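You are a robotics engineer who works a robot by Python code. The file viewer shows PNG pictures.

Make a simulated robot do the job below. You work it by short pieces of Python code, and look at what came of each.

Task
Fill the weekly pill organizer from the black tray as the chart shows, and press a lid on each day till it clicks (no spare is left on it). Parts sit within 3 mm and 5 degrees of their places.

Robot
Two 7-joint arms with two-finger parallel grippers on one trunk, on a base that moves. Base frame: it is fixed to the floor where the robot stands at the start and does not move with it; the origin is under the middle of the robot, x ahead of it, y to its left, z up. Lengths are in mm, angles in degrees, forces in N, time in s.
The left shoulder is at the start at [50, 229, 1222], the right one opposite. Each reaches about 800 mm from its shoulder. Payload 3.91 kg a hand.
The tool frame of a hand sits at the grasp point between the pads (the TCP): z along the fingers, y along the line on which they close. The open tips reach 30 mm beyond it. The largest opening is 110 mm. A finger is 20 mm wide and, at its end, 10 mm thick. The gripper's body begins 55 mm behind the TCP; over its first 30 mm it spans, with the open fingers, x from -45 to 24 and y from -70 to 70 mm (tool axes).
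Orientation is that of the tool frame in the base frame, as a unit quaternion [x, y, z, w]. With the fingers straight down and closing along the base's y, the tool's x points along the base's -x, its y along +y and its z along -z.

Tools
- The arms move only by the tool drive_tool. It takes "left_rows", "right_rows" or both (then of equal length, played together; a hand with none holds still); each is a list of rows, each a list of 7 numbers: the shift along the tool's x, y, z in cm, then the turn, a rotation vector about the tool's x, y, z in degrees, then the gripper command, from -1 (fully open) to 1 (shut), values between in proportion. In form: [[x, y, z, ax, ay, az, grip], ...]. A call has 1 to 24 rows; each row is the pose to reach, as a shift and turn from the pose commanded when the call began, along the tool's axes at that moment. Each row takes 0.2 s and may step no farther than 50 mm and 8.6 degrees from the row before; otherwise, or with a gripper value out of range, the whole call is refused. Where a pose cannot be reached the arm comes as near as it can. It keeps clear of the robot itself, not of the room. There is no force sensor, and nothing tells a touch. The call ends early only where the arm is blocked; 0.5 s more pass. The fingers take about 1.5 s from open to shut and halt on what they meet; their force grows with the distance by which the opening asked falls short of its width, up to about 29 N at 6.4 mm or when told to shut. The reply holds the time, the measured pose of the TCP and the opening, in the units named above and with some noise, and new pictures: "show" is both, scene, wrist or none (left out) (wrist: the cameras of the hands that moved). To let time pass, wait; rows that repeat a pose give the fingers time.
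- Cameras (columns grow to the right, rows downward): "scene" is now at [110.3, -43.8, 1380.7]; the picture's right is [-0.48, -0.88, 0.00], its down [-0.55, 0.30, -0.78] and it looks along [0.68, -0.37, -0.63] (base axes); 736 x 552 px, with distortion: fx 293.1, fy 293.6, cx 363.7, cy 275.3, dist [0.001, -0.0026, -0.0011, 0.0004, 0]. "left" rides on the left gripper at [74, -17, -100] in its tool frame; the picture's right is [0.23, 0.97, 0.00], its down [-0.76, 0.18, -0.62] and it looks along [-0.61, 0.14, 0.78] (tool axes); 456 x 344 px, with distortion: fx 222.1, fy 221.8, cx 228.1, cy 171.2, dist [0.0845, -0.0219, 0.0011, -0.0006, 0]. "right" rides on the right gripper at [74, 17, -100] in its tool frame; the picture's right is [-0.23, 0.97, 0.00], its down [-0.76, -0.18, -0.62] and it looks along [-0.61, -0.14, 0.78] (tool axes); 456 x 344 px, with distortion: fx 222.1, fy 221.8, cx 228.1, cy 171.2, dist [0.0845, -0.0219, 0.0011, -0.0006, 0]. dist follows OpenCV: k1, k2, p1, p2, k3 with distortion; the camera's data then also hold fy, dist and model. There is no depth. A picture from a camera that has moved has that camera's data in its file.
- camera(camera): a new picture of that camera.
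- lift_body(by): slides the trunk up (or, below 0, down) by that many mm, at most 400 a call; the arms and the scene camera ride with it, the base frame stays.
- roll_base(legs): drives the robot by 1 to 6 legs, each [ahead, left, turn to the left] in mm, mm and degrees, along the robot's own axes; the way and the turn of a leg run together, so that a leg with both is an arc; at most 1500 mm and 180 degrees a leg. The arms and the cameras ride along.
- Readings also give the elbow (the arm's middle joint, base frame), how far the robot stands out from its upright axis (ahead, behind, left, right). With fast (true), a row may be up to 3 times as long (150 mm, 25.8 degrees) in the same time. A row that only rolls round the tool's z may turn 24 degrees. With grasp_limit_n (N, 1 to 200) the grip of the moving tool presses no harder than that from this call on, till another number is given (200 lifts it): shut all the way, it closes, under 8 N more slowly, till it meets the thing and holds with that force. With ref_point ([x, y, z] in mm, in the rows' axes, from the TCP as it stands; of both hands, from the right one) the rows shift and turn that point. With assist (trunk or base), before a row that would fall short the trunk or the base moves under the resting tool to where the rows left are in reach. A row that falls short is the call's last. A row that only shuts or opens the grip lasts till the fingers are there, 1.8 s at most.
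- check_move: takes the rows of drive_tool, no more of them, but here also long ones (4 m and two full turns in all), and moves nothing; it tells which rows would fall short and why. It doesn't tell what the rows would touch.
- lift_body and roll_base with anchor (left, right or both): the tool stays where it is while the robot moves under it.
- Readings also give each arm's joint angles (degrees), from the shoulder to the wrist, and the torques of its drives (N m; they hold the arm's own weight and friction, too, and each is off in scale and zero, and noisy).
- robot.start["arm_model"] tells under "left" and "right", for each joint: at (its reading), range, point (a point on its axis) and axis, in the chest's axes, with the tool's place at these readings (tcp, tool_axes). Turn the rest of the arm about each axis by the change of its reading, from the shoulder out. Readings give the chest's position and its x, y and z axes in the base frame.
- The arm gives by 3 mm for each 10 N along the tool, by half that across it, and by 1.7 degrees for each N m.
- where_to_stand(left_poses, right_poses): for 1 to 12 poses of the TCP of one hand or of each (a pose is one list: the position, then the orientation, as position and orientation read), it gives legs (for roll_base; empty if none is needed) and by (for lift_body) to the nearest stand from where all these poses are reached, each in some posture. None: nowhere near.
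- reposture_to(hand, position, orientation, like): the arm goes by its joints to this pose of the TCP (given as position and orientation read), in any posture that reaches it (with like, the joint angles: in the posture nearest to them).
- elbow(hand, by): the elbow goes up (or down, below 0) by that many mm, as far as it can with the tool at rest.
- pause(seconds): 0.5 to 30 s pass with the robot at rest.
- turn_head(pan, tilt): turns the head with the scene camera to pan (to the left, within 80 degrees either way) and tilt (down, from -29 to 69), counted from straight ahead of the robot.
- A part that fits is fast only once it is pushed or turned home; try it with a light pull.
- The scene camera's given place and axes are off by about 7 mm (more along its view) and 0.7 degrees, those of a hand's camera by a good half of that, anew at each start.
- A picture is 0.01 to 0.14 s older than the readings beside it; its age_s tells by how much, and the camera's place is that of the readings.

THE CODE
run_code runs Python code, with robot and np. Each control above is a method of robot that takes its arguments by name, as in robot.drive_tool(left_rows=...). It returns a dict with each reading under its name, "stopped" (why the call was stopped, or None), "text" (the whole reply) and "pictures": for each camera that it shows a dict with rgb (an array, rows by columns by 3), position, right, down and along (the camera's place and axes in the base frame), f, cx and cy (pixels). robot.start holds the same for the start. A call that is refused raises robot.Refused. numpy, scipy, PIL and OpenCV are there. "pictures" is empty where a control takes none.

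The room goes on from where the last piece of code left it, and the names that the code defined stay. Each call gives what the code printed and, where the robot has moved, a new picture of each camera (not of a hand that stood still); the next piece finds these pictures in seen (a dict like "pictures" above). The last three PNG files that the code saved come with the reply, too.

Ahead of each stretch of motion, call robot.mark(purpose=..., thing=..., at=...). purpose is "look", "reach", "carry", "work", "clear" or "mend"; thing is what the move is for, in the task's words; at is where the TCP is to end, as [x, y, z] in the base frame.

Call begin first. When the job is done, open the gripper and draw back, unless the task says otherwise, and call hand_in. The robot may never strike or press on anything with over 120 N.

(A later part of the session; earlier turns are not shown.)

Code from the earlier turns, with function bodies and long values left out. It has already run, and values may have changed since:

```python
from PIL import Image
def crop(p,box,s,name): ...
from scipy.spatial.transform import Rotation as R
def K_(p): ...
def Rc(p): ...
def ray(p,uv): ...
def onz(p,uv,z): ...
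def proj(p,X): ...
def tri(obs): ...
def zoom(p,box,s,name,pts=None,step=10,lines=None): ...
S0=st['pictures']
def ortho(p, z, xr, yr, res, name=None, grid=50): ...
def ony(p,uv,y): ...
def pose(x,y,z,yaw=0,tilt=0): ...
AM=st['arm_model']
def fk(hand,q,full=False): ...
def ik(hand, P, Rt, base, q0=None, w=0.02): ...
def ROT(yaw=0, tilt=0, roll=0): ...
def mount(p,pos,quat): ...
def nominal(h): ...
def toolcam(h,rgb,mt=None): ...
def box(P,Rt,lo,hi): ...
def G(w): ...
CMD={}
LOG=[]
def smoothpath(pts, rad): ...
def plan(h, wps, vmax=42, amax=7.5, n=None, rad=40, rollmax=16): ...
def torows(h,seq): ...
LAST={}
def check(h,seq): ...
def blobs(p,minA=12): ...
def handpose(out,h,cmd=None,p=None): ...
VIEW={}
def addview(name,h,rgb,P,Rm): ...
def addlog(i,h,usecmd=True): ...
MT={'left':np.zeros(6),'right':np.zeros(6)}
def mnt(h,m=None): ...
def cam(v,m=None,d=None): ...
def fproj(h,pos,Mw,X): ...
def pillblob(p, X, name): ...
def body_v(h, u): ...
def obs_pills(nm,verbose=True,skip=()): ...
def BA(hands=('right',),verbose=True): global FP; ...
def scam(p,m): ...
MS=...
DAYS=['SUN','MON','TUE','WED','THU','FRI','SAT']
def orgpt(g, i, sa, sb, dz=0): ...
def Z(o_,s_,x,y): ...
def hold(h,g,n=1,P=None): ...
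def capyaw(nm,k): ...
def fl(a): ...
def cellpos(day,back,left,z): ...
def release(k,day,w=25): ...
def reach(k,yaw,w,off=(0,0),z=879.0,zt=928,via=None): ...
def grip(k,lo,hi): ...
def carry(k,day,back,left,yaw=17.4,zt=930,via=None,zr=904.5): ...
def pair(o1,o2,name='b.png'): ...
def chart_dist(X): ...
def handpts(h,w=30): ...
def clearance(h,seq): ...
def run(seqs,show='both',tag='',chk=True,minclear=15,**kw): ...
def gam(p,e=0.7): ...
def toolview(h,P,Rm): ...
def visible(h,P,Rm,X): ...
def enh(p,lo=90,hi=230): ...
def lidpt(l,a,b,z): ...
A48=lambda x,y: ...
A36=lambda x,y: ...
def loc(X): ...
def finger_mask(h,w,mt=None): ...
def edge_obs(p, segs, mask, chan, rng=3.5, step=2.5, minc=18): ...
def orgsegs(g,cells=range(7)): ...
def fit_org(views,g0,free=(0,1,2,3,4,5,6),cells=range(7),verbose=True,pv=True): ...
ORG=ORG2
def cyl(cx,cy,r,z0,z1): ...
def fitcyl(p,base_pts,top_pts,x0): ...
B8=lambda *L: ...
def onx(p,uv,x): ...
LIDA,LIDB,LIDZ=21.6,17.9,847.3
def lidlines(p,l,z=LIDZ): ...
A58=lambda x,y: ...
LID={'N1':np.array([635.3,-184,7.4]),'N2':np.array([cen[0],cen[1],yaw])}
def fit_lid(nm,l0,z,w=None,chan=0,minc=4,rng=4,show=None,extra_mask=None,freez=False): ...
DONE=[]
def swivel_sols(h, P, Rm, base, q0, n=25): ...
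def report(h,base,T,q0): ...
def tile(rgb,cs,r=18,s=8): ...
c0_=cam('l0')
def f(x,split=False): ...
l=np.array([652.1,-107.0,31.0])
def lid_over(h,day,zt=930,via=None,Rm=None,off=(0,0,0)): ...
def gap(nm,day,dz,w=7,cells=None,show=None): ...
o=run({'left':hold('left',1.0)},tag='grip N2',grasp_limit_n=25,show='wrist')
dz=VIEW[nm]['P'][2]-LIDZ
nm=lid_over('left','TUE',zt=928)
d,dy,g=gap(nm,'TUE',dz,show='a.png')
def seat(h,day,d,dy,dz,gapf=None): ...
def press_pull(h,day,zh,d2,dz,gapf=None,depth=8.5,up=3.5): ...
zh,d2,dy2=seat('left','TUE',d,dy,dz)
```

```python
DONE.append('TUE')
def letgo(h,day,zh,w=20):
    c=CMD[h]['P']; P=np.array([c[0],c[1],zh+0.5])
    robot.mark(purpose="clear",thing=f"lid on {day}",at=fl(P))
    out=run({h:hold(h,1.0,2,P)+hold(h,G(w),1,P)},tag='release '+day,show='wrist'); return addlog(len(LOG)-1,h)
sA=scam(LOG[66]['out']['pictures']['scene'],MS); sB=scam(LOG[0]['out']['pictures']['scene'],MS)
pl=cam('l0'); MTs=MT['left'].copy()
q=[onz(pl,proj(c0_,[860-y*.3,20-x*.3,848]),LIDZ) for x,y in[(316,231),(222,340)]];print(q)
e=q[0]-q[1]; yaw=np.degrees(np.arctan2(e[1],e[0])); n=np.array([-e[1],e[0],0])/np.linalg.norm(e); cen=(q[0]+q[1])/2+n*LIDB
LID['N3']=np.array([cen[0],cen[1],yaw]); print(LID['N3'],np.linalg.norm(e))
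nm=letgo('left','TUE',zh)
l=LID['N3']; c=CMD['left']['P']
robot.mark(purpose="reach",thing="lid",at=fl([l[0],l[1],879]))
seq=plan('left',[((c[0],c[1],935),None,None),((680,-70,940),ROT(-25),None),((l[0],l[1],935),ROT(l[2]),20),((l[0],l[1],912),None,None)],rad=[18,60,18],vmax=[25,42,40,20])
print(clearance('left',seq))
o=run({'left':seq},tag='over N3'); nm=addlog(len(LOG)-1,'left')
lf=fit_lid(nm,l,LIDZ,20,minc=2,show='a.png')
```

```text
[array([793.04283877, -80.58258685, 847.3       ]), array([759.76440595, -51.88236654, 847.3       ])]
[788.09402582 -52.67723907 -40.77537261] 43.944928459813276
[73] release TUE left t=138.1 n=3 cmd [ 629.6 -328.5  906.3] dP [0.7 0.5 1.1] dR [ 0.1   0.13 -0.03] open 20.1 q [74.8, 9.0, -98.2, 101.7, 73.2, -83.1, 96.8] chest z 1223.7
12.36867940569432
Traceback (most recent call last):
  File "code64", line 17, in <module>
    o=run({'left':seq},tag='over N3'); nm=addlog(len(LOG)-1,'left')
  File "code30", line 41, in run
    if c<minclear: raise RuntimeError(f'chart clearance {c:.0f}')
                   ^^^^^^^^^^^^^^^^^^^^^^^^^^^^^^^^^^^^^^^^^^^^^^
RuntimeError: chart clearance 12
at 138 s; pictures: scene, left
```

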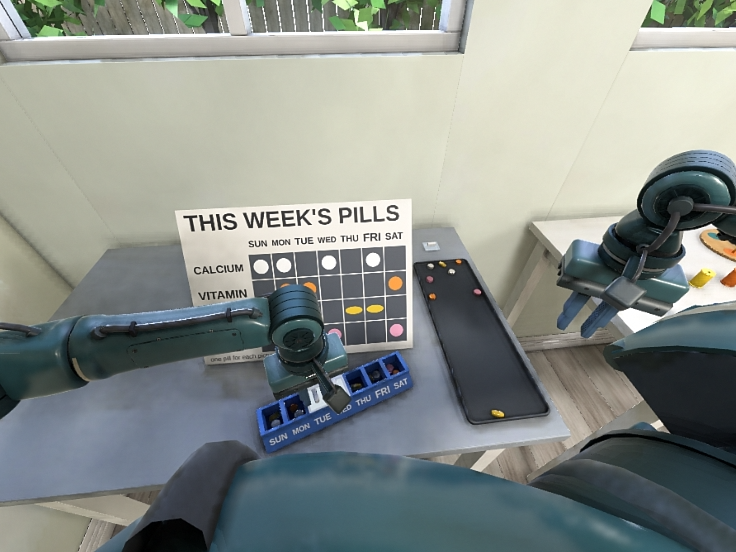

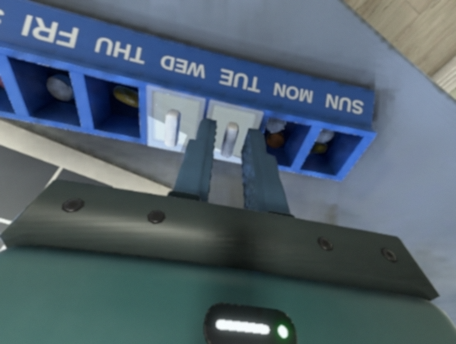

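```python
ims=[]
for i in(26,30,22):
    sc=scam(LOG[i]['out']['pictures']['scene'],MS); v=VIEW[f'r{i}']; c=proj(sc,v['P']+[0,0,90]).astype(int)
    L=[proj(sc,np.array(e)) for e in box(v['P'],v['R'],(-45,-62,-85),(24,62,-55))]
    ims.append(np.array(zoom(gam(sc),(c[0]-50,c[1]-55,c[0]+50,c[1]+55),5,'a.png',lines=L)))
Image.fromarray(np.hstack(ims)).save('a.png')
print('BL by left cam',onz(cam('l66'),Z((100,20),5,397,607),844),onz(cam('l0'),proj(c0_,[860-428*.3,20-401*.3,848]),844))
```

```text
BL by left cam [ 736.28897058 -105.93583935  844.        ] [ 734.5434053  -107.14401388  844.        ]
at 138 s; pictures: a.png
```

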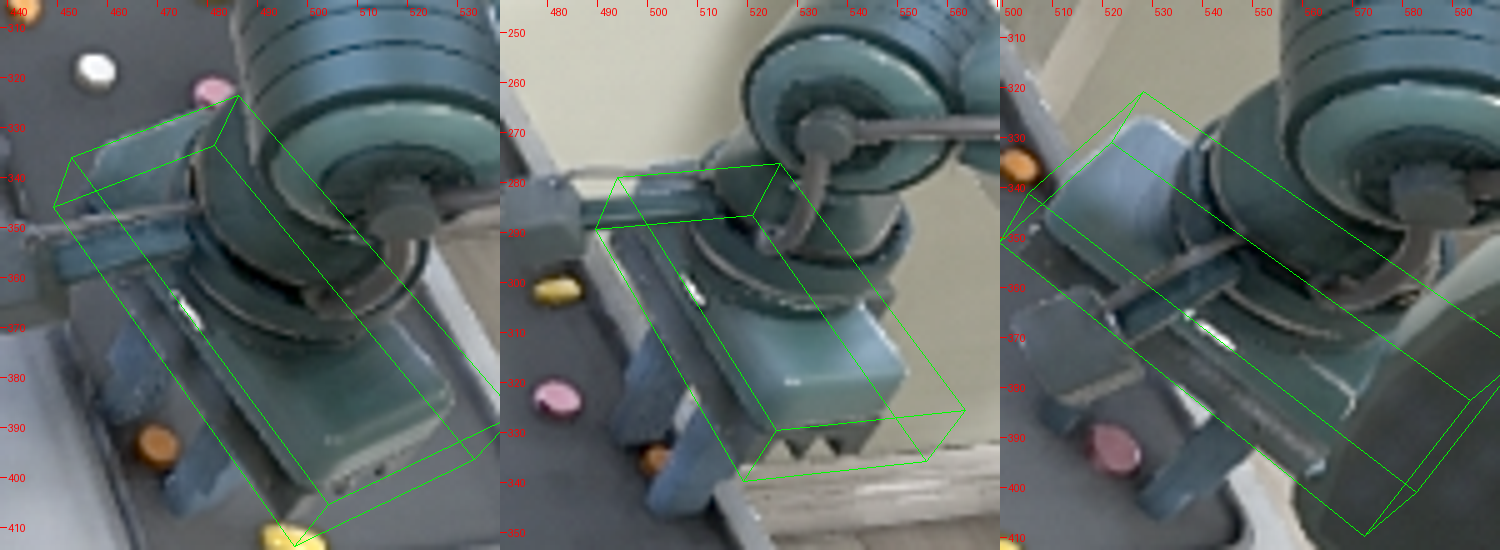

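```python
sc=scam(LOG[30]['out']['pictures']['scene'],MS); v=VIEW['r30']
dd=v['R'].T@ray(sc,(549,303)); oo_=v['R'].T@(sc['position']-v['P'])
for x in(-35,-40,-45): print(np.round(oo_+dd*(x-oo_[0])/dd[0],1))
def handpts(h,w=24):
    sg=1 if h=='right' else -1; Pp=[]
    for z in np.arange(-55,31,14):
        for x in(-10,10):
            for y in(-w/2-12,w/2+12): Pp.append((x,y,z))
    for z in(-55,-75,-100):
        for y in np.linspace(-60,60,7):
            for x in(-25,0,25): Pp.append((x,y,z))
        Pp+=[(-45,y,z) for y in(-20,0,20)]
    for z in(-115,-135):
        for a in np.arange(0,360,30): Pp.append((40*np.cos(np.radians(a)),40*np.sin(np.radians(a)),z))
    for z in(-160,-190,-225):
        for a in np.arange(0,360,30): Pp.append((50*np.cos(np.radians(a)),50*np.sin(np.radians(a)),z))
    for x,z in((60,-110),(72,-96),(85,-90),(105,-114),(81,-134)):
        for y in(0,19,38): Pp.append((x,sg*y,z))
    return np.array(Pp,float)
l=LID['N3']; c=CMD['left']['P']; u=np.array([np.cos(np.radians(l[2])),np.sin(np.radians(l[2]))])
seq=plan('left',[((c[0],c[1],935),None,None),((680,-70,940),ROT(-25),None),((*(l[:2]-u*8),935),ROT(l[2]),20),((*(l[:2]-u*6),912),None,None)],rad=[18,60,18],vmax=[25,42,40,20])
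print(clearance('left',seq),chart_dist(handpts('left')@ROT(l[2]).T+[*(l[:2]-u*1.5),879]).min())
o=run({'left':seq},tag='over N3',minclear=12); nm=addlog(len(LOG)-1,'left')
lf=fit_lid(nm,l,LIDZ,20,minc=2,show='a.png')
```

```text
[ -35.   -22.4 -100.4]
[-40.  -18.3 -95. ]
[-45.  -14.2 -89.7]
16.596941417446466 13.543043933025467
chart clearance 17
[74] over N3 left t=141.0 n=12 cmd [783.6 -48.8 912. ] dP [-0.7  0.2  0.4] dR [-0.07  0.15  0.17] open 20.1 q [80.2, 29.3, -96.3, 68.2, 86.2, -76.6, -15.9] chest z 1223.6
lid fit l74 [789.75 -52.07 -40.45 847.3 ] n/edge [12 10 20 10] res [-0.17 -0.05 -0.08 -0.06]
at 141 s; pictures: scene, left, a.png
```

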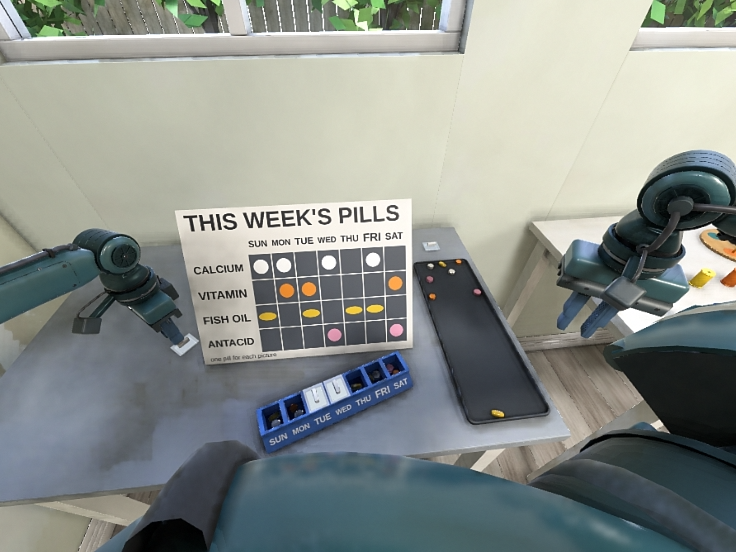

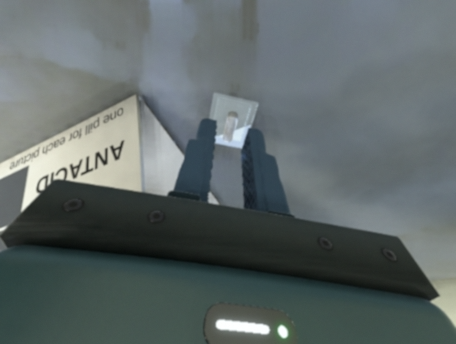

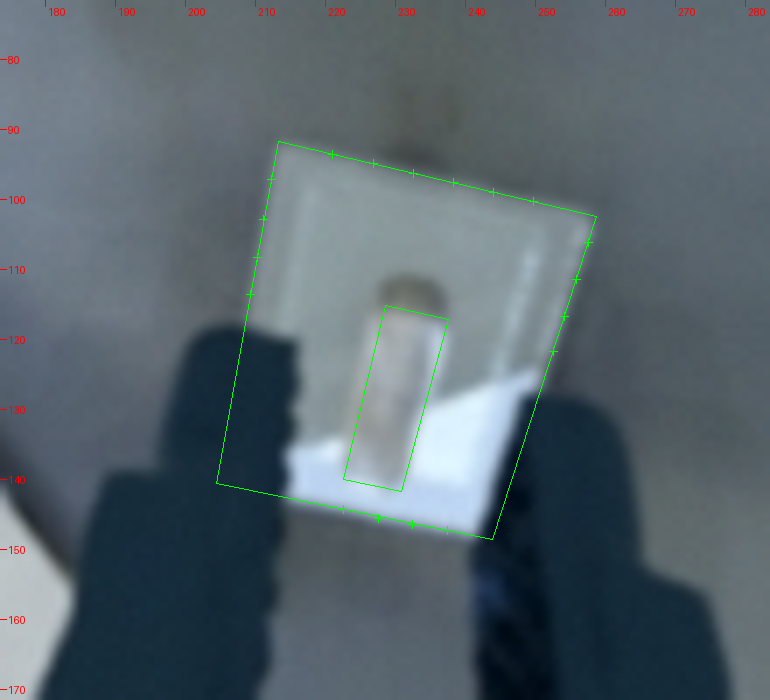

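```python
u=np.array([np.cos(np.radians(lf[2])),np.sin(np.radians(lf[2]))]); X=CMD['left']['P'][:2]+(lf[:2]-VIEW[nm]['P'][:2])-u*1.0
o=run({'left':plan('left',[((*X,895),ROT(lf[2]),None),((*X,879.3),None,None)],rad=8,vmax=16)},tag='at N3',minclear=10,show='wrist'); nm=addlog(len(LOG)-1,'left')
lf=fit_lid(nm,lf,LIDZ,20,minc=2,show='b.png'); e=VIEW[nm]['R'].T@(np.r_[lf[:2],LIDZ]-VIEW[nm]['P']); print('lid in tool',e)
assert abs(e[1])<2.5 and abs(e[0])<3.5
o=run({'left':hold('left',1.0)},tag='grip N3',grasp_limit_n=25,show='wrist')
assert 3<o['left_opening']<11
nm=addlog(len(LOG)-1,'left'); dz=VIEW[nm]['P'][2]-LIDZ; print(dz)
ORG[:4]=[641.2,-365.5,872,17.4]
_run2=run
def run(seqs,**kw):
    kw.setdefault('minclear',10); return _run2(seqs,**kw)
nm=lid_over('left','THU',zt=934,via=[((675,-75,936),ROT(-22),None)],off=(-1,0.5,0))
d,dy,g=gap(nm,'THU',dz,show='a.png')
```

```text
chart clearance 13
[75] at N3 left t=142.2 n=4 cmd [789.  -51.2 879.3] dP [ 0.2 -0.5  0.1] dR [-0.07  0.15 -0.15] open 20.1 q [76.7, 26.5, -96.4, 63.2, 84.8, -73.7, -17.6] chest z 1223.6
lid fit l75 [790.16 -52.19 -40.18 847.3 ] n/edge [11  3 20  4] res [-0.35 -0.13 -0.08 -0.1 ]
lid in tool [-0.89312528  0.41530898 31.90264532]
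[76] grip N3 left t=143.2 n=1 cmd [789.  -51.2 879.3] dP [ 0.2 -0.3  0.3] dR [-0.11  0.04  0.32] open 6.9 q [76.7, 26.5, -96.4, 63.2, 84.8, -73.8, -17.1] chest z 1223.6
32.26687814157583
chart clearance 13
[77] over THU left t=146.7 n=16 cmd [ 651.5 -401.2  916. ] dP [ 1.7 -0.4  0.9] dR [ 0.1   0.13 -0.26] open 6.8 q [75.5, -4.9, -96.8, 87.7, 75.9, -84.2, 96.4] chest z 1221.1
l77 (178, 0.26, [0.0, 0.0, 0.0, 0.0, 0.0, 0.0])
lid fit l77 [ 653.92 -401.68   17.5   884.51] n/edge [ 0  5 20  5] res [ 0.    0.47 -0.02  0.81]
org [ 642.97 -364.65  871.98   17.51] cell-lid [  0.46   0.86 -12.53] 0.01
at 147 s; pictures: scene, left, b.png, a.png
```

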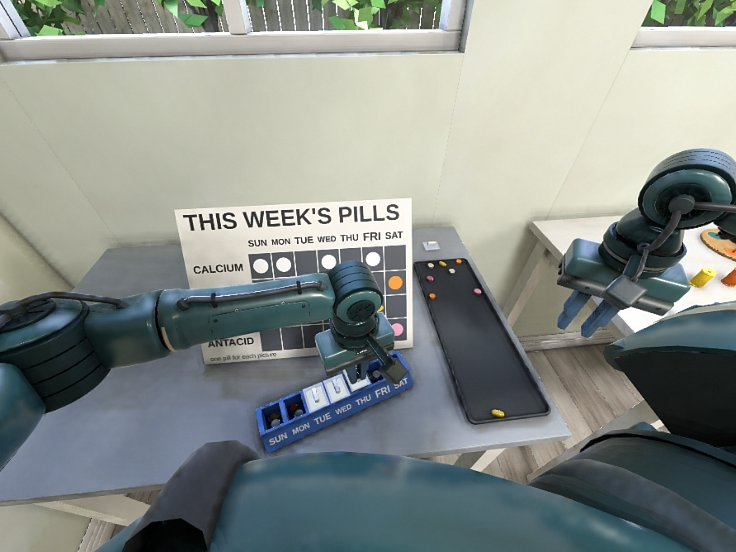

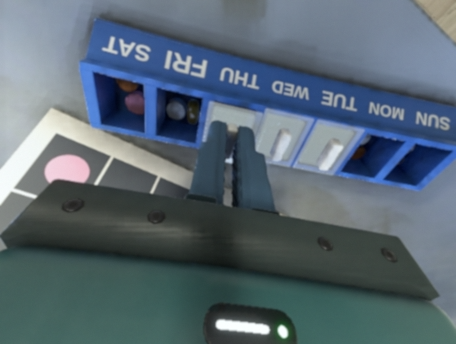

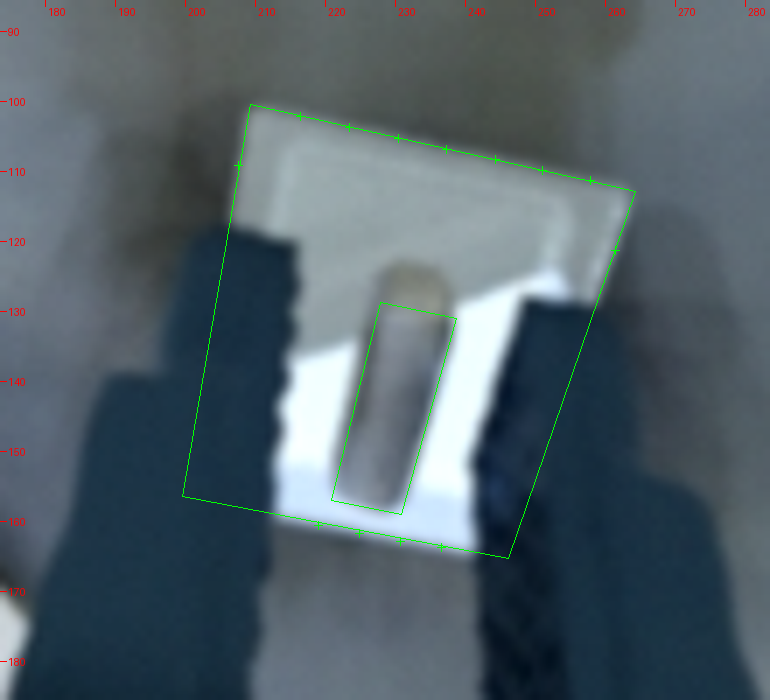

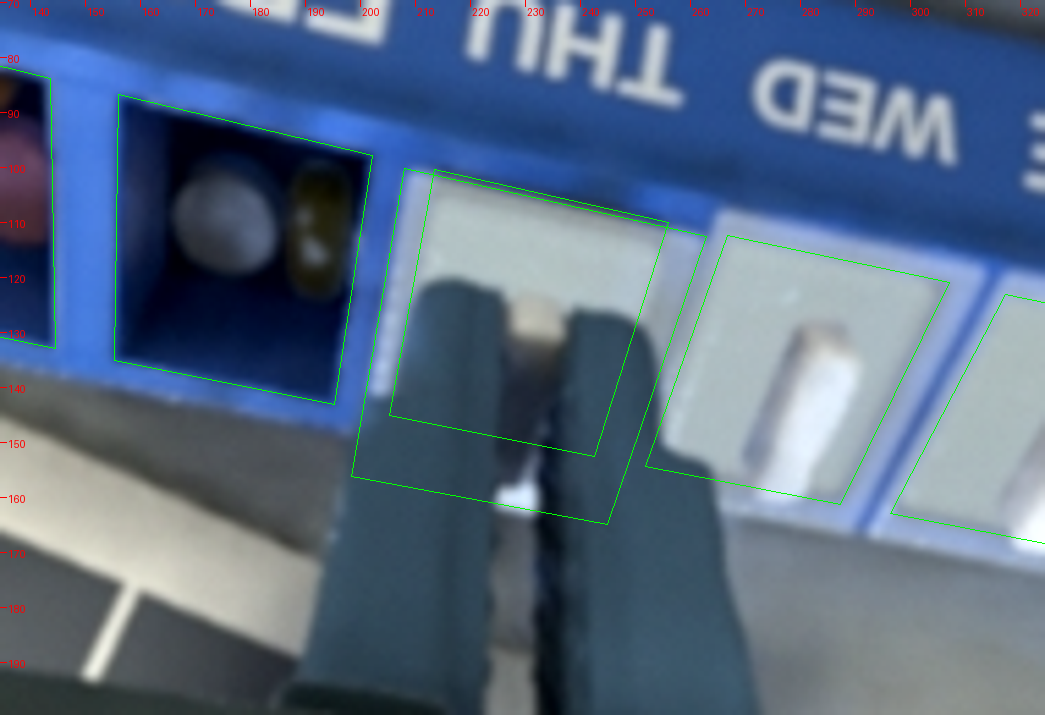

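```python
print(VIEW[nm]['P'])
ORG[:2]=[642.6,-364.8];ORG[3]=17.5
zh,d2,dy2=seat('left','THU',np.array([0.3,0.6,d[2]]),dy,dz); print(zh)
if np.hypot(*d2[:2])<1.3 and d2[2]>-4.6:
    dp,du=press_pull('left','THU',zh,d2*[.3,.3,1],dz)
```

```text
[ 652.91088759 -401.6199068   916.77621052]
[78] set THU left t=147.7 n=4 cmd [ 651.8 -400.6  904.3] dP [ 1.  -1.4  3.6] dR [-0.02  0.11  0.2 ] open 6.8 q [74.6, -4.9, -97.5, 87.0, 75.0, -83.3, 96.4] chest z 1221.2
[9.0, -1.6, 4.4, 0.39, -0.11, 0.17, -0.07]
l78 (174, 0.27, [0.0, 0.0, 0.0, 0.0, 0.0, 0.0])
lid fit l78 [ 653.98 -401.32   17.81  875.14] n/edge [ 0  5 20  5] res [ 0.    0.1  -0.01  0.08]
org [ 642.92 -365.29  871.86   17.43] cell-lid [ 0.3  -0.15 -3.28] -0.38
905.7716954645721
[79] press THU left t=148.6 n=3 cmd [ 651.9 -400.6  897.3] dP [ 1.3 -0.8  9.6] dR [0.  0.  0.2] open 6.8 q [74.3, -5.0, -97.5, 86.8, 74.7, -83.3, 96.3] chest z 1221.6
[5.07, -1.2, 0.4, -1.25, -0.43, 0.87, -0.05]
l79 (172, 0.3, [0.0, 0.0, 0.0, 0.0, 0.0, 0.0])
lid fit l79 [ 654.15 -400.84   17.64  874.63] n/edge [ 0  4 20  5] res [ 0.    0.01  0.   -0.01]
org [ 643.29 -364.53  872.53   17.42] cell-lid [ 0.49  0.13 -2.1 ] -0.21
[80] pull THU left t=149.5 n=3 cmd [ 651.9 -400.6  909.3] dP [ 1.2 -1.3 -0.8] dR [-0.02  0.11  0.2 ] open 6.8 q [74.5, -4.7, -97.2, 87.3, 74.9, -83.6, 96.5] chest z 1222.0
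[12.32, -1.61, 6.8, 1.49, 0.07, -0.02, 0.04]
l80 (174, 0.29, [0.0, 0.0, 0.0, 0.0, 0.0, 0.0])
lid fit l80 [ 653.83 -401.07   17.68  876.33] n/edge [ 0  4 20  5] res [0.   0.   0.01 0.02]
org [ 642.97 -364.85  874.05   17.47] cell-lid [ 0.52  0.05 -2.27] -0.21
at 150 s; pictures: scene, left, a.png, b.png
```

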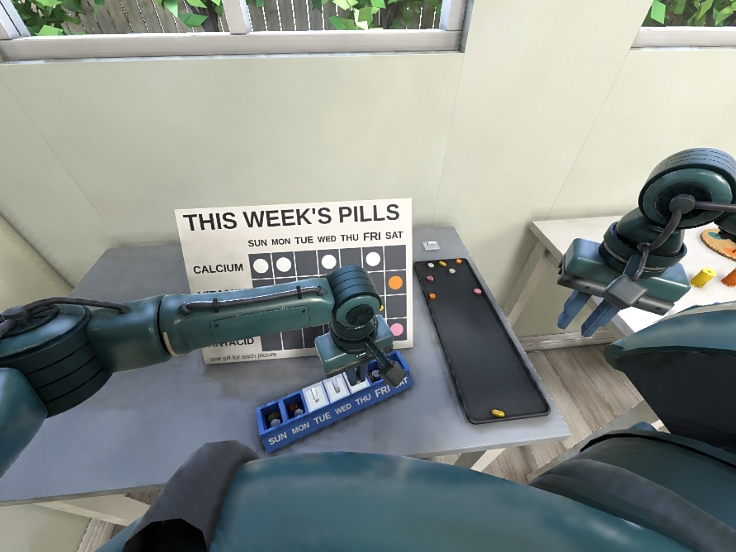

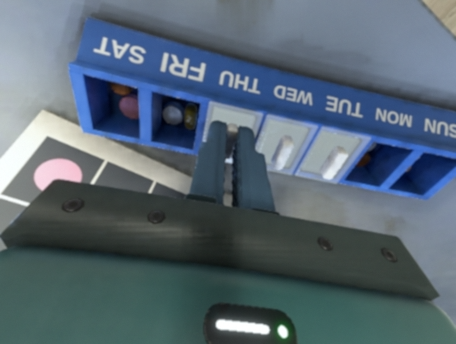

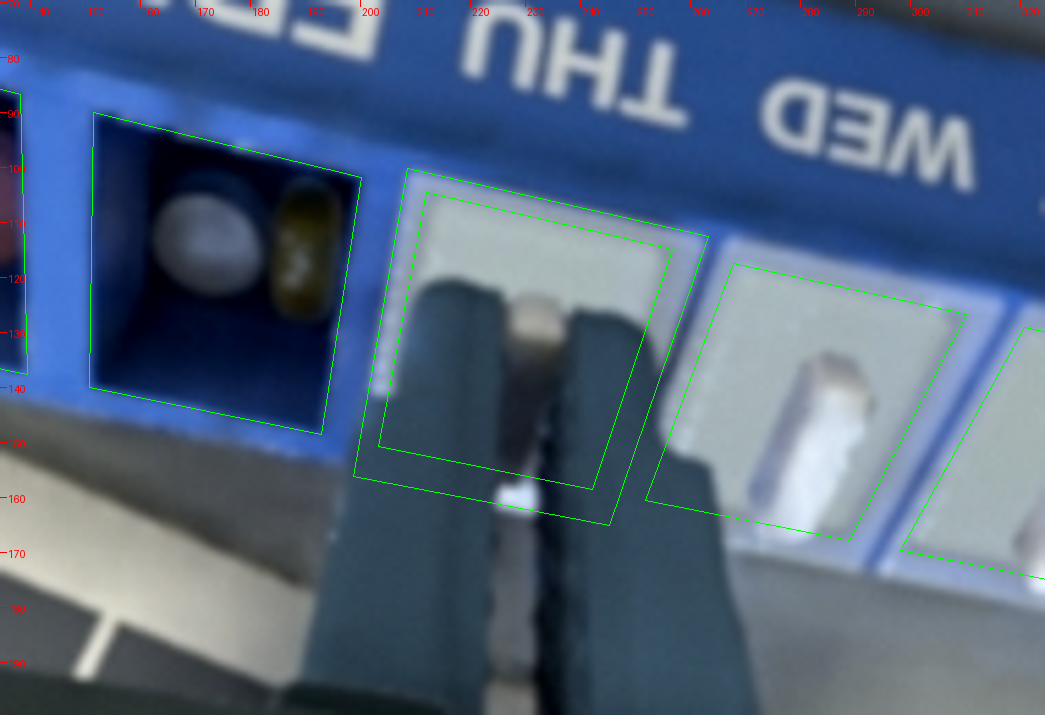

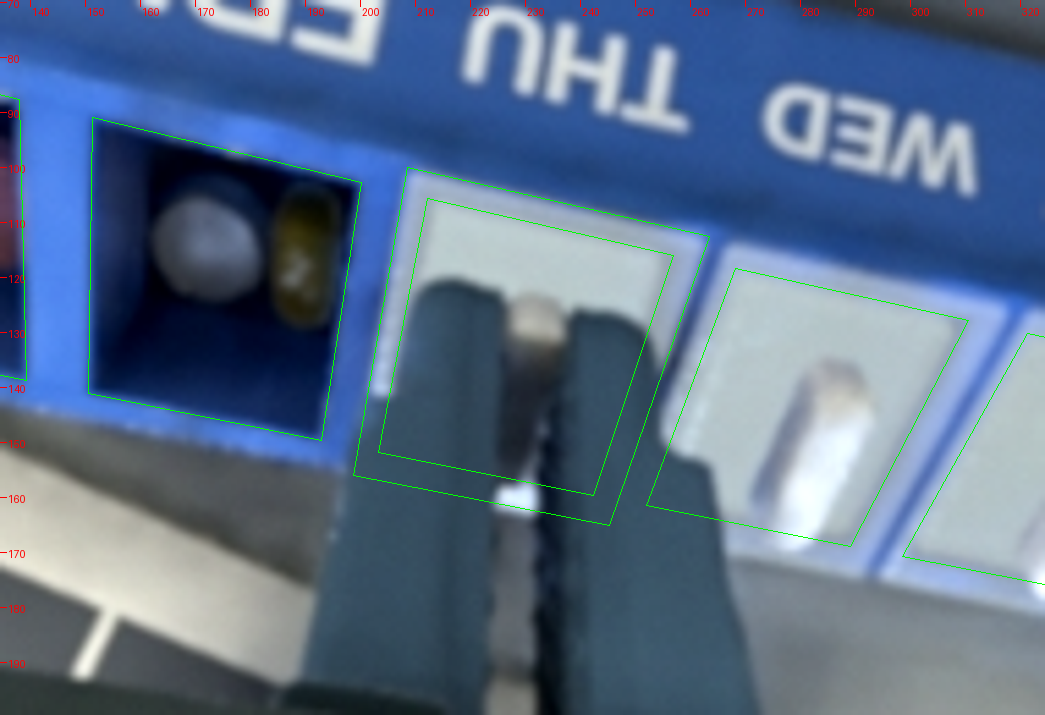

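```python
DONE.append('THU')
def swivel_cl(h,P,Rm,base,angs=(30,60,90,120)):
    Rb=R.from_euler('z',base[2],degrees=True).as_matrix(); c=np.array([base[0],base[1],base[3]])
    S=c+Rb@np.array(AM[h]['point'][1]); W=np.array(P)-Rm[:,2]*190; d=np.linalg.norm(W-S)
    if d>610: return round(d),[]
    a=(310.7**2-300.7**2+d*d)/(2*d); r=np.sqrt(310.7**2-a*a); ax=(W-S)/d
    up=np.array([0,0,1.])-ax*ax[2];up/=np.linalg.norm(up); out=np.cross(ax,up)*(1 if h=='right' else -1); t=np.linspace(0,1,40)[:,None]; res=[]
    for ang in angs:
        E=S+ax*a+r*(up*np.cos(np.radians(ang))+out*np.sin(np.radians(ang)))
        res.append(int(chart_dist(np.r_[E+t*(W-E),S+t*(E-S)]).min()))
    return round(d),res
for th in(60,70,80):
    for y in(-520,-560,-600,-640):
        b=(305,y,th,1280); print(b,'R2',swivel_cl('right',(1045,-473.5,879),ROT(-53.5),b),'R1',swivel_cl('right',(1047,-661,879),ROT(-90),b))
print()
for th in(-70,-80):
    for y in(-220,-160,-100,-40,20):
        b=(308,y,th,1280); print(b,*[f'M{t} {swivel_cl("left",(1108,-241,880),ROT(1,t),b)}' for t in(8,15,22)],'L1',swivel_cl('left',(1018,-133,879),ROT(25),b))
```

```text
(305, -520, 60, 1280) R2 (570, [90, 76, 57, 38]) R1 (564, [167, 174, 172, 162])
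(305, -560, 60, 1280) R2 (580, [85, 75, 61, 44]) R1 (561, [175, 184, 183, 174])
(305, -600, 60, 1280) R2 (592, [75, 70, 60, 45]) R1 (560, [182, 191, 191, 183])
(305, -640, 60, 1280) R2 (607, [57, 55, 49, 41]) R1 (562, [188, 196, 197, 191])
(305, -520, 70, 1280) R2 (555, [98, 80, 57, 36]) R1 (562, [160, 166, 164, 151])
(305, -560, 70, 1280) R2 (562, [96, 82, 64, 44]) R1 (556, [171, 178, 177, 166])
(305, -600, 70, 1280) R2 (572, [92, 82, 67, 50]) R1 (552, [179, 188, 187, 177])
(305, -640, 70, 1280) R2 (584, [84, 79, 68, 53]) R1 (552, [186, 195, 195, 187])
(305, -520, 80, 1280) R2 (549, [99, 78, 49, 26]) R1 (570, [148, 152, 148, 134])
(305, -560, 80, 1280) R2 (553, [99, 81, 58, 37]) R1 (561, [161, 167, 164, 152])
(305, -600, 80, 1280) R2 (560, [97, 83, 65, 45]) R1 (554, [172, 179, 177, 166])
(305, -640, 80, 1280) R2 (570, [93, 83, 69, 52]) R1 (551, [180, 188, 187, 178])

(308, -220, -70, 1280) M8 (584, [91, 72, 41, 9]) M15 (564, [91, 69, 33, 2]) M22 (547, [84, 62, 23, 2]) L1 (525, [79, 61, 42, 28])
(308, -160, -70, 1280) M8 (592, [84, 68, 43, 15]) M15 (573, [88, 69, 36, 3]) M22 (556, [82, 63, 26, 2]) L1 (522, [83, 71, 58, 46])
(308, -100, -70, 1280) M8 (606, [63, 55, 42, 28]) M15 (588, [78, 63, 37, 7]) M22 (572, [76, 60, 28, 2]) L1 (526, [85, 79, 70, 60])
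(308, -40, -70, 1280) M8 (626, []) M15 (608, [48, 42, 33, 23]) M22 (593, [60, 49, 27, 3]) L1 (537, [86, 84, 79, 70])
(308, 20, -70, 1280) M8 (651, []) M15 (634, []) M22 (619, []) L1 (554, [85, 86, 83, 76])
(308, -220, -80, 1280) M8 (580, [94, 72, 40, 6]) M15 (560, [92, 69, 31, 2]) M22 (543, [84, 60, 20, 3]) L1 (529, [76, 54, 30, 15])
(308, -160, -80, 1280) M8 (584, [92, 73, 42, 9]) M15 (565, [92, 71, 34, 2]) M22 (548, [85, 63, 24, 3]) L1 (522, [81, 65, 48, 35])
(308, -100, -80, 1280) M8 (594, [83, 68, 43, 17]) M15 (576, [87, 69, 37, 2]) M22 (559, [82, 64, 28, 3]) L1 (521, [85, 75, 63, 52])
(308, -40, -80, 1280) M8 (610, []) M15 (592, [74, 61, 37, 10]) M22 (576, [73, 59, 29, 2]) L1 (527, [87, 82, 74, 64])
(308, 20, -80, 1280) M8 (632, []) M15 (614, []) M22 (599, [53, 44, 26, 6]) L1 (540, [87, 86, 82, 73])
at 150 s; pictures: none, as the robot has not moved
```

```python
def report(h,base,T,q0):
    Rb=R.from_euler('z',base[2],degrees=True).as_matrix();S=np.array([base[0],base[1],base[3]])+Rb@np.array(AM[h]['point'][1])
    print('base',base,'shoulder',np.round(S))
    for nm_,P,Rm in T:
        d,res=swivel_sols(h,P,Rm,base,q0)
        print(' ',nm_,'d',round(d),' | '.join(f"{a}:{'ok' if e<1.5 else 'X'} cl{cl:.0f}" for a,q,e,cl,E in res))
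        if res: print('     q90',np.round(res[3][1]),'q60',np.round(res[2][1]),'q30',np.round(res[1][1]))
for base in [(308,-170,-72,1280),(308,-150,-82,1280)]:
    report('left',base,[('M',(1108,-241,880),ROT(1,12)),('M hover',(1085,-241,1000),ROT(1,12)),('M top',(1000,-200,1170),ROT(1,12)),('M side',(1040,-80,1000),ROT(1,12)),('L1',(1018,-133,879),ROT(25)),('ready',(810,-25,1100),ROT(10)),('FRI',cellpos('FRI',0,0,906),ROT(17.5)),('SAT',cellpos('SAT',0,0,906),ROT(17.5,12))],[60,70,-80,70,90,-75,80])
```

```text
base (308, -170, -72, 1280) shoulder [ 541. -147. 1280.]
  M d 577 0:X cl90 | 30:ok cl91 | 60:ok cl72 | 90:ok cl39 | 120:ok cl6 | 150:ok cl5
     q90 [ 11.  70. -20.  46.  73. -61.  40.] q60 [ 41.  77. -78.  46. 100. -49.  41.] q30 [  84.   73. -146.   46.  133.  -38.   33.]
  M hover d 522 0:X cl171 | 30:ok cl169 | 60:ok cl154 | 90:X cl117 | 120:X cl57 | 150:X cl52
     q90 [ 140.  100. -147.   71.   76.  -73.   50.] q60 [  8.  98. -39.  70.  99. -56.  51.] q30 [-29. 112. -28.  70. 130. -40.  42.]
  M top d 429 0:X cl263 | 30:ok cl264 | 60:ok cl264 | 90:ok cl238 | 120:ok cl168 | 150:X cl147
     q90 [ 73. 114. -67.  98.  88. -90.  58.] q60 [ 34. 126. -53.  98. 108. -68.  55.] q30 [  8. 139. -54.  98. 135. -48.  41.]
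  M side d 473 0:X cl143 | 30:ok cl144 | 60:ok cl140 | 90:ok cl128 | 120:ok cl104 | 150:ok cl65
     q90 [ 105.  124. -111.   86.   74.  -72.   39.] q60 [  67.  118. -100.   86.   95.  -52.   41.] q30 [ 24. 118. -84.  86. 125. -32.  30.]
  L1 d 522 0:X cl89 | 30:ok cl83 | 60:ok cl69 | 90:ok cl54 | 120:ok cl42 | 150:X cl20
     q90 [ 135.  118. -146.   70.   75.  -71.   62.] q60 [ 108.  104. -145.   70.  100.  -53.   62.] q30 [  2.  97. -65.  70. 132. -38.  52.]
  ready d 295 0:X cl183 | 30:X cl176 | 60:X cl178 | 90:X cl199 | 120:X cl207 | 150:X cl200
     q90 [  93.  147.  -88.  124.   91. -100.   59.] q60 [ 60. 147. -90. 124. 103. -68.  56.] q30 [ 24. 147. -95. 124. 134. -33.  29.]
  FRI d 365 0:X cl191 | 30:X cl181 | 60:ok cl161 | 90:ok cl97 | 120:ok cl82 | 150:ok cl130
     q90 [ 55.  60. -85. 114.  64. -75. 146.] q60 [  97.   51. -137.  114.   75.  -51.  156.] q30 [ 104.   42. -147.  113.   80.  -43.  160.]
  SAT d 399 0:X cl212 | 30:X cl204 | 60:ok cl177 | 90:ok cl105 | 120:ok cl88 | 150:ok cl131
     q90 [ 63.  50. -91. 106.  60. -84. 150.] q60 [  94.   41. -133.  106.   75.  -62.  159.] q30 [ 103.   31. -147.  105.   83.  -51.  162.]
base (308, -150, -82, 1280) shoulder [ 542. -168. 1280.]
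  M d 573 0:X cl93 | 30:ok cl93 | 60:ok cl72 | 90:ok cl39 | 120:ok cl6 | 150:ok cl5
     q90 [-24.  68.  16.  48.  73. -60.  38.] q60 [-27.  80.  -8.  48.  99. -48.  39.] q30 [  76.   85. -138.   48.  133.  -37.   31.]
  M hover d 518 0:X cl171 | 30:ok cl169 | 60:ok cl153 | 90:ok cl114 | 120:ok cl60 | 150:X cl28
     q90 [ 114.  111. -119.   72.   75.  -73.   48.] q60 [ 60. 106. -92.  72.  99. -56.  49.] q30 [  4. 110. -63.  72. 129. -40.  40.]
  M top d 427 0:X cl263 | 30:ok cl264 | 60:ok cl264 | 90:ok cl237 | 120:ok cl167 | 150:X cl146
     q90 [ 79. 127. -73.  99.  88. -90.  56.] q60 [ 46. 135. -68.  99. 108. -67.  53.] q30 [ 18. 143. -70.  99. 135. -47.  38.]
  M side d 476 0:X cl143 | 30:ok cl143 | 60:ok cl139 | 90:ok cl126 | 120:ok cl100 | 150:ok cl61
     q90 [ 102.  136. -106.   85.   75.  -72.   36.] q60 [  74.  130. -108.   85.   96.  -51.   38.] q30 [  42.  124. -104.   85.  127.  -32.   26.]
  L1 d 522 0:X cl89 | 30:ok cl81 | 60:ok cl66 | 90:ok cl49 | 120:ok cl36 | 150:ok cl10
     q90 [ 123.  128. -131.   70.   76.  -71.   59.] q60 [ 100.  116. -136.   70.  100.  -53.   60.] q30 [  62.  104. -126.   70.  132.  -38.   49.]
  ready d 304 0:X cl172 | 30:X cl175 | 60:X cl177 | 90:X cl199 | 120:X cl192 | 150:X cl186
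     q90 [ 102.  147.  -84.  116.   87. -115.   61.] q60 [  20.  147. -113.  121.  164.  -26.   -3.] q30 [  17.  147. -111.  122.  164.  -25.   -1.]
  FRI d 349 0:X cl181 | 30:X cl172 | 60:ok cl159 | 90:ok cl95 | 120:ok cl82 | 150:ok cl132
     q90 [ 35.  70. -64. 118.  62. -75. 147.] q60 [ 100.   63. -141.  118.   71.  -51.  159.] q30 [ 104.   57. -147.  117.   74.  -48.  161.]
  SAT d 382 0:X cl206 | 30:X cl197 | 60:ok cl174 | 90:ok cl101 | 120:ok cl84 | 150:X cl127
     q90 [ 53.  61. -81. 110.  59. -85. 151.] q60 [  96.   53. -136.  110.   73.  -62.  162.] q30 [ 103.   45. -147.  109.   78.  -55.  165.]
at 150 s; pictures: none, as the robot has not moved
```

```python
nm=letgo('left','THU',zh)
c=CMD['left']['P']
robot.mark(purpose="clear",thing="left hand away from the pill organizer",at=[300,130,1085])
seq=plan('left',[((c[0],c[1],945),None,None),((600,-60,1030),ROT(35),None),((300,130,1085),ROT(70),None)],rad=[28,150],vmax=[25,45,45])
print(len(seq))
o=run({'left':seq},tag='park left')
print(o['stands out'],o['left_elbow'],o['right_elbow'],o['trunk travel left (down, up)'],o['robot x, y, heading'],o['chest position'],o['chest axes'])
```

```text
[81] release THU left t=150.4 n=3 cmd [ 651.9 -400.6  906.3] dP [ 0.6 -0.9  0. ] dR [-0.11 -0.02  0.31] open 19.6 q [74.3, -4.8, -97.3, 87.2, 74.6, -83.4, 96.5] chest z 1222.3
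19
[82] park left left t=154.7 n=19 cmd [ 300.  130. 1085.] dP [-1.5 -1.5 -0.1] dR [ 0.09  0.07 -0.04] open 19.6 q [89.3, 135.0, -77.5, 133.1, 98.4, -98.5, 53.8] chest z 1221.9
[295.0, 295.0, 540.0, 583.0] [22.0, 23.5, 1227.8] [375.1, -895.2, 1264.1] [-442.0, 61.0] [295.4, -380.0, 14.7] [290.3, -379.7, 1221.9] [[0.9657, 0.2595, 0.0], [-0.2595, 0.9657, 0.0001], [0.0, -0.0001, 1.0]]
at 155 s; pictures: scene, left
```

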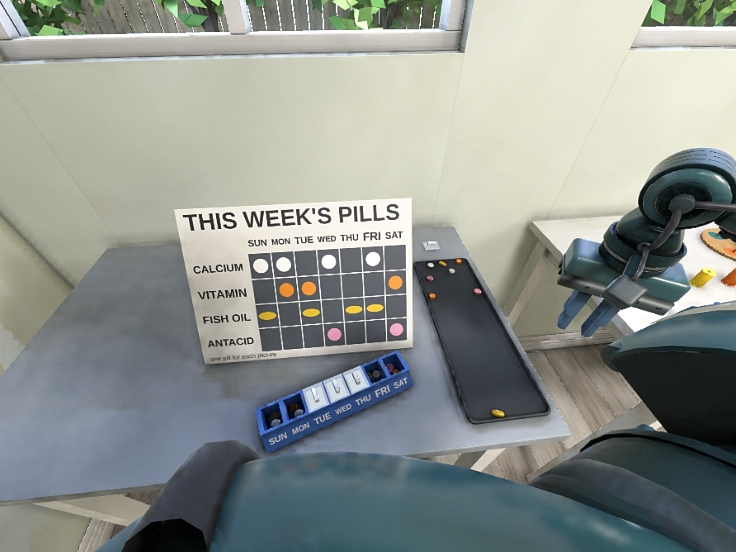

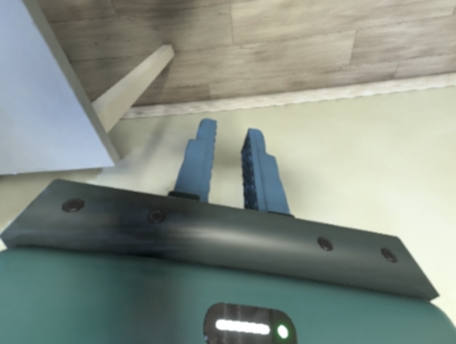

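```python
addlog(66,'right');addlog(82,'left')
zoom(cam('r66'),(90,50,200,180),6,'a.png')
print([np.round(onz(cam('r66'),u,0)) for u in[(172,66),(178,72),(176,78)]])
s0=scam(S0['scene'],MS); print([np.round(onz(s0,u,0)) for u in[(430,400),(437,405),(444,402)]])
zoom(s0,(415,280,485,415),6,'b.png')
print('left wall',[np.round(onz(cam('l82'),u,0)) for u in[(140,106),(300,91),(450,74)]],'left leg',np.round(onz(cam('l82'),(168,47),0)))
```

```text
[array([  570., -1048.,     0.]), array([  605., -1051.,     0.]), array([  613., -1080.,     0.])]
[array([ 603., -686.,    0.]), array([ 566., -700.,    0.]), array([ 562., -740.,    0.])]
left wall [array([841., 479.,   0.]), array([-22., 498.,   0.]), array([-714.,  515.,    0.])] left leg [605. 222.   0.]
at 155 s; pictures: a.png, b.png
```

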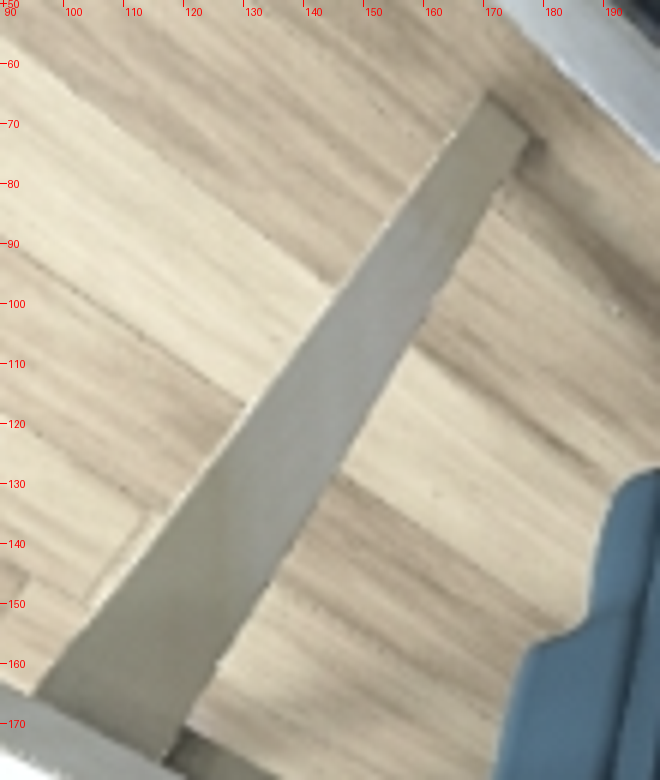

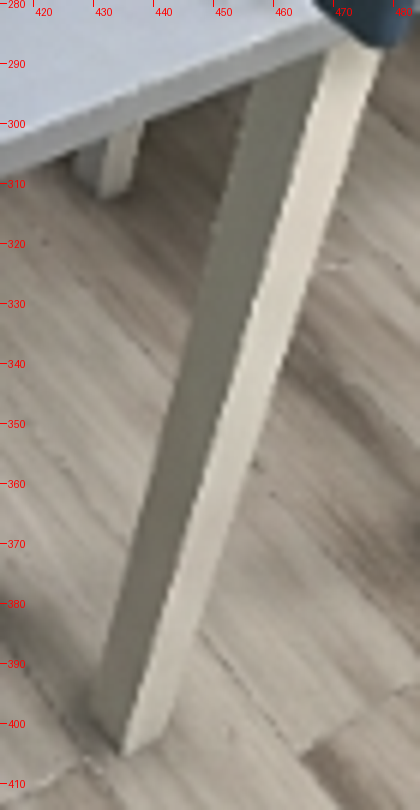

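```python
def chest(out):
    A=np.array(out['chest axes']); return np.array(out['chest position']),np.degrees(np.arctan2(A[0,1],A[0,0]))
def leg(p0,h0,p1,h1):
    t=h1-h0; s=np.sinc(t/360); v=R.from_euler('z',-(h0+t/2),degrees=True).apply([p1[0]-p0[0],p1[1]-p0[1],0])/s
    return [float(v[0]),float(v[1]),float(t)]
def rebase(o0,o1):
    (p0,h0),(p1,h1)=chest(o0),chest(o1); Rz=R.from_euler('z',h1-h0,degrees=True).as_matrix()
    for h in CMD:
        P=Rz@(CMD[h]['P']-p0)+p1; m=np.array(o1[h+'_position']); print(h,'rebased',np.round(P,1),'measured-',np.round(m-P,1))
        CMD[h]['P']=(P+m)/2; CMD[h]['R']=Rz@CMD[h]['R']
o0=dict(LAST); p0,h0=chest(o0)
robot.mark(purpose="reach",thing="far lids at the back right of the table",at=[771,-492,1108])
o=robot.lift_body(by=58); print(o['stopped'],o['time'],o['chest position'],o['trunk travel left (down, up)'])
o=robot.turn_head(pan=-58,tilt=40)
L=leg(p0,h0,(298,-525),65);print(L)
o=robot.roll_base(legs=[L]); print(o['text'])
rebase(o0,o); LAST.clear();LAST.update(o); LOG.append(dict(tag='stand B',out=o,cmd={h:dict(CMD[h]) for h in CMD}))
```

```text
None 155.9 [290.2, -379.8, 1282.8] [-500.0, 3.0]
[-90.37605392292875, -119.98955769157931, 49.95896304698972]
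time: 160.2
left_position: [-85.2, -190.1, 1142.3]
left_orientation: [0.865, -0.502, 0.0, 0.0]
left_opening: 19.6
left_joint angles: [90.0, 134.9, -78.4, 133.2, 97.8, -98.4, 53.9]
left_joint torques: [-3.08, 0.14, 5.43, -0.92, 0.04, -0.02, 0.02]
left_elbow: [-187.8, -467.7, 1287.1]
right_position: [770.6, -492.3, 1108.3]
right_orientation: [-0.129, 0.992, 0.001, 0.001]
right_opening: 20.0
right_joint angles: [72.8, 113.8, -73.1, 137.5, -84.6, 85.5, -105.7]
right_joint torques: [1.38, 3.27, 4.81, -0.46, 0.01, -0.06, 0.05]
right_elbow: [745.7, -793.1, 1320.0]
trunk travel left (down, up): [-502.0, 1.0]
robot x, y, heading: [295.6, -524.9, 64.7]
stands out: [295.0, 295.0, 540.0, 583.0]
chest position: [297.1, -525.4, 1281.2]
chest axes: [[0.4262, 0.9046, 0.0], [-0.9046, 0.4262, -0.0003], [-0.0003, 0.0002, 1.0]]
head pan, tilt: [-57.9, 40.0]
left rebased [ -85.5 -188.5 1144.3] measured- [ 0.3 -1.6 -2. ]
right rebased [ 769.9 -493.8 1109.3] measured- [ 0.7  1.5 -1. ]
at 160 s; pictures: scene, right, left
```

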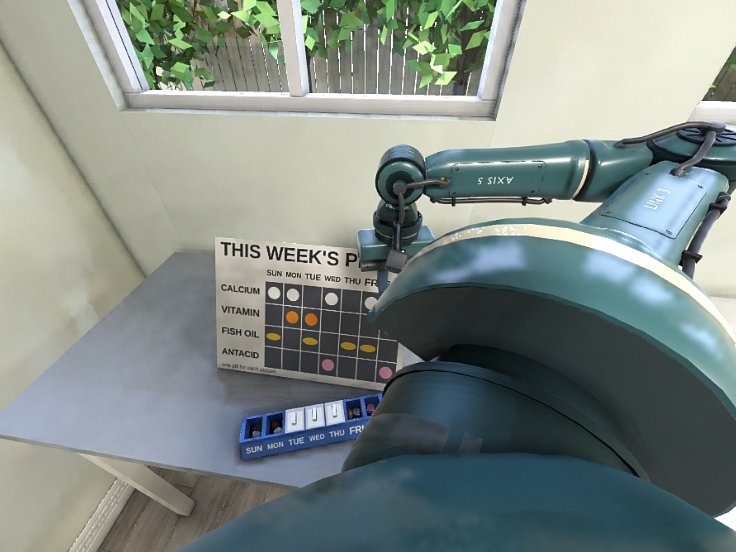

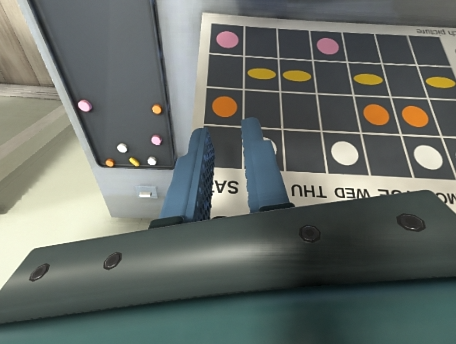

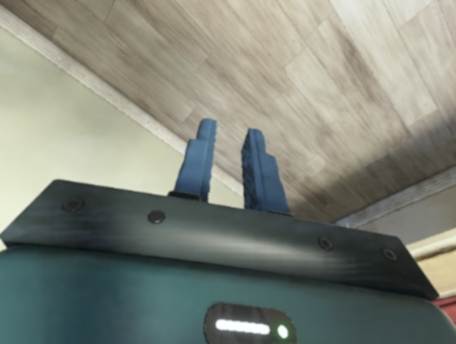

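```python
BASE=(297.1,-525.4,64.77,1281.5)
def swivel_now(h,out):
    p,hd=chest(out); S=p+R.from_euler('z',hd,degrees=True).apply(AM[h]['point'][1]); Rm=R.from_quat(out[h+'_orientation']).as_matrix()
    W=np.array(out[h+'_position'])-Rm[:,2]*190; E=np.array(out[h+'_elbow']); ax=(W-S)/np.linalg.norm(W-S)
    up=np.array([0,0,1.])-ax*ax[2];up/=np.linalg.norm(up); ou=np.cross(ax,up)*(1 if h=='right' else -1); t=np.linspace(0,1,40)[:,None]
    print('swivel',round(np.degrees(np.arctan2((E-S)@ou,(E-S)@up))),'d',round(np.linalg.norm(W-S)),'arm axis to chart',round(chart_dist(np.r_[E+t*(W-E),S+t*(E-S)]).min()),'elbow',E)
def armcheck(h,seq,angs=(30,60,90,120)):
    r=[swivel_cl(h,P,Rm,BASE,angs) for P,Rm,g in seq]; print('max d',max(q[0] for q in r),'min arm clearance by swivel',dict(zip(angs,np.min([q[1] for q in r],0))),'hand',round(clearance(h,seq)))
swivel_now('right',o)
l=LID['R1']
robot.mark(purpose="reach",thing="lid behind the tray",at=fl([l[0],l[1],879]))
seq=plan('right',[((840,-680,1060),ROT(-30),None),((1040,-661,960),ROT(-90),20),((1046,-660,915),None,None)],rad=[80,25],vmax=[40,40,20],amax=8)
print(len(seq));armcheck('right',seq)
o=run({'right':seq},tag='over R1',minclear=25); nm=addlog(len(LOG)-1,'right'); swivel_now('right',o)
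lf=fit_lid(nm,[l[0],l[1],-90],LIDZ,20,minc=2,rng=6,show='a.png')
```

```text
swivel 84 d 260 arm axis to chart 222 elbow [ 745.7 -793.1 1320. ]
17
max d 556 min arm clearance by swivel {30: np.int64(177), 60: np.int64(180), 90: np.int64(176), 120: np.int64(161)} hand 37
chart clearance 37
[84] over R1 right t=163.9 n=17 cmd [1046. -660.  915.] dP [ 0.6  1.1 -0.6] dR [ 0.49  0.   -0.  ] open 20.0 q [75.9, 93.8, -122.4, 56.4, -58.6, 53.3, -73.7] chest z 1283.6
swivel 48 d 557 arm axis to chart 181 elbow [ 802.8 -716.8 1272.6]
lid fit r84 [1049.03 -661.29  -90.59  847.3 ] n/edge [10 13 20 14] res [1.02 0.71 0.14 0.39]
at 164 s; pictures: scene, right, a.png
```

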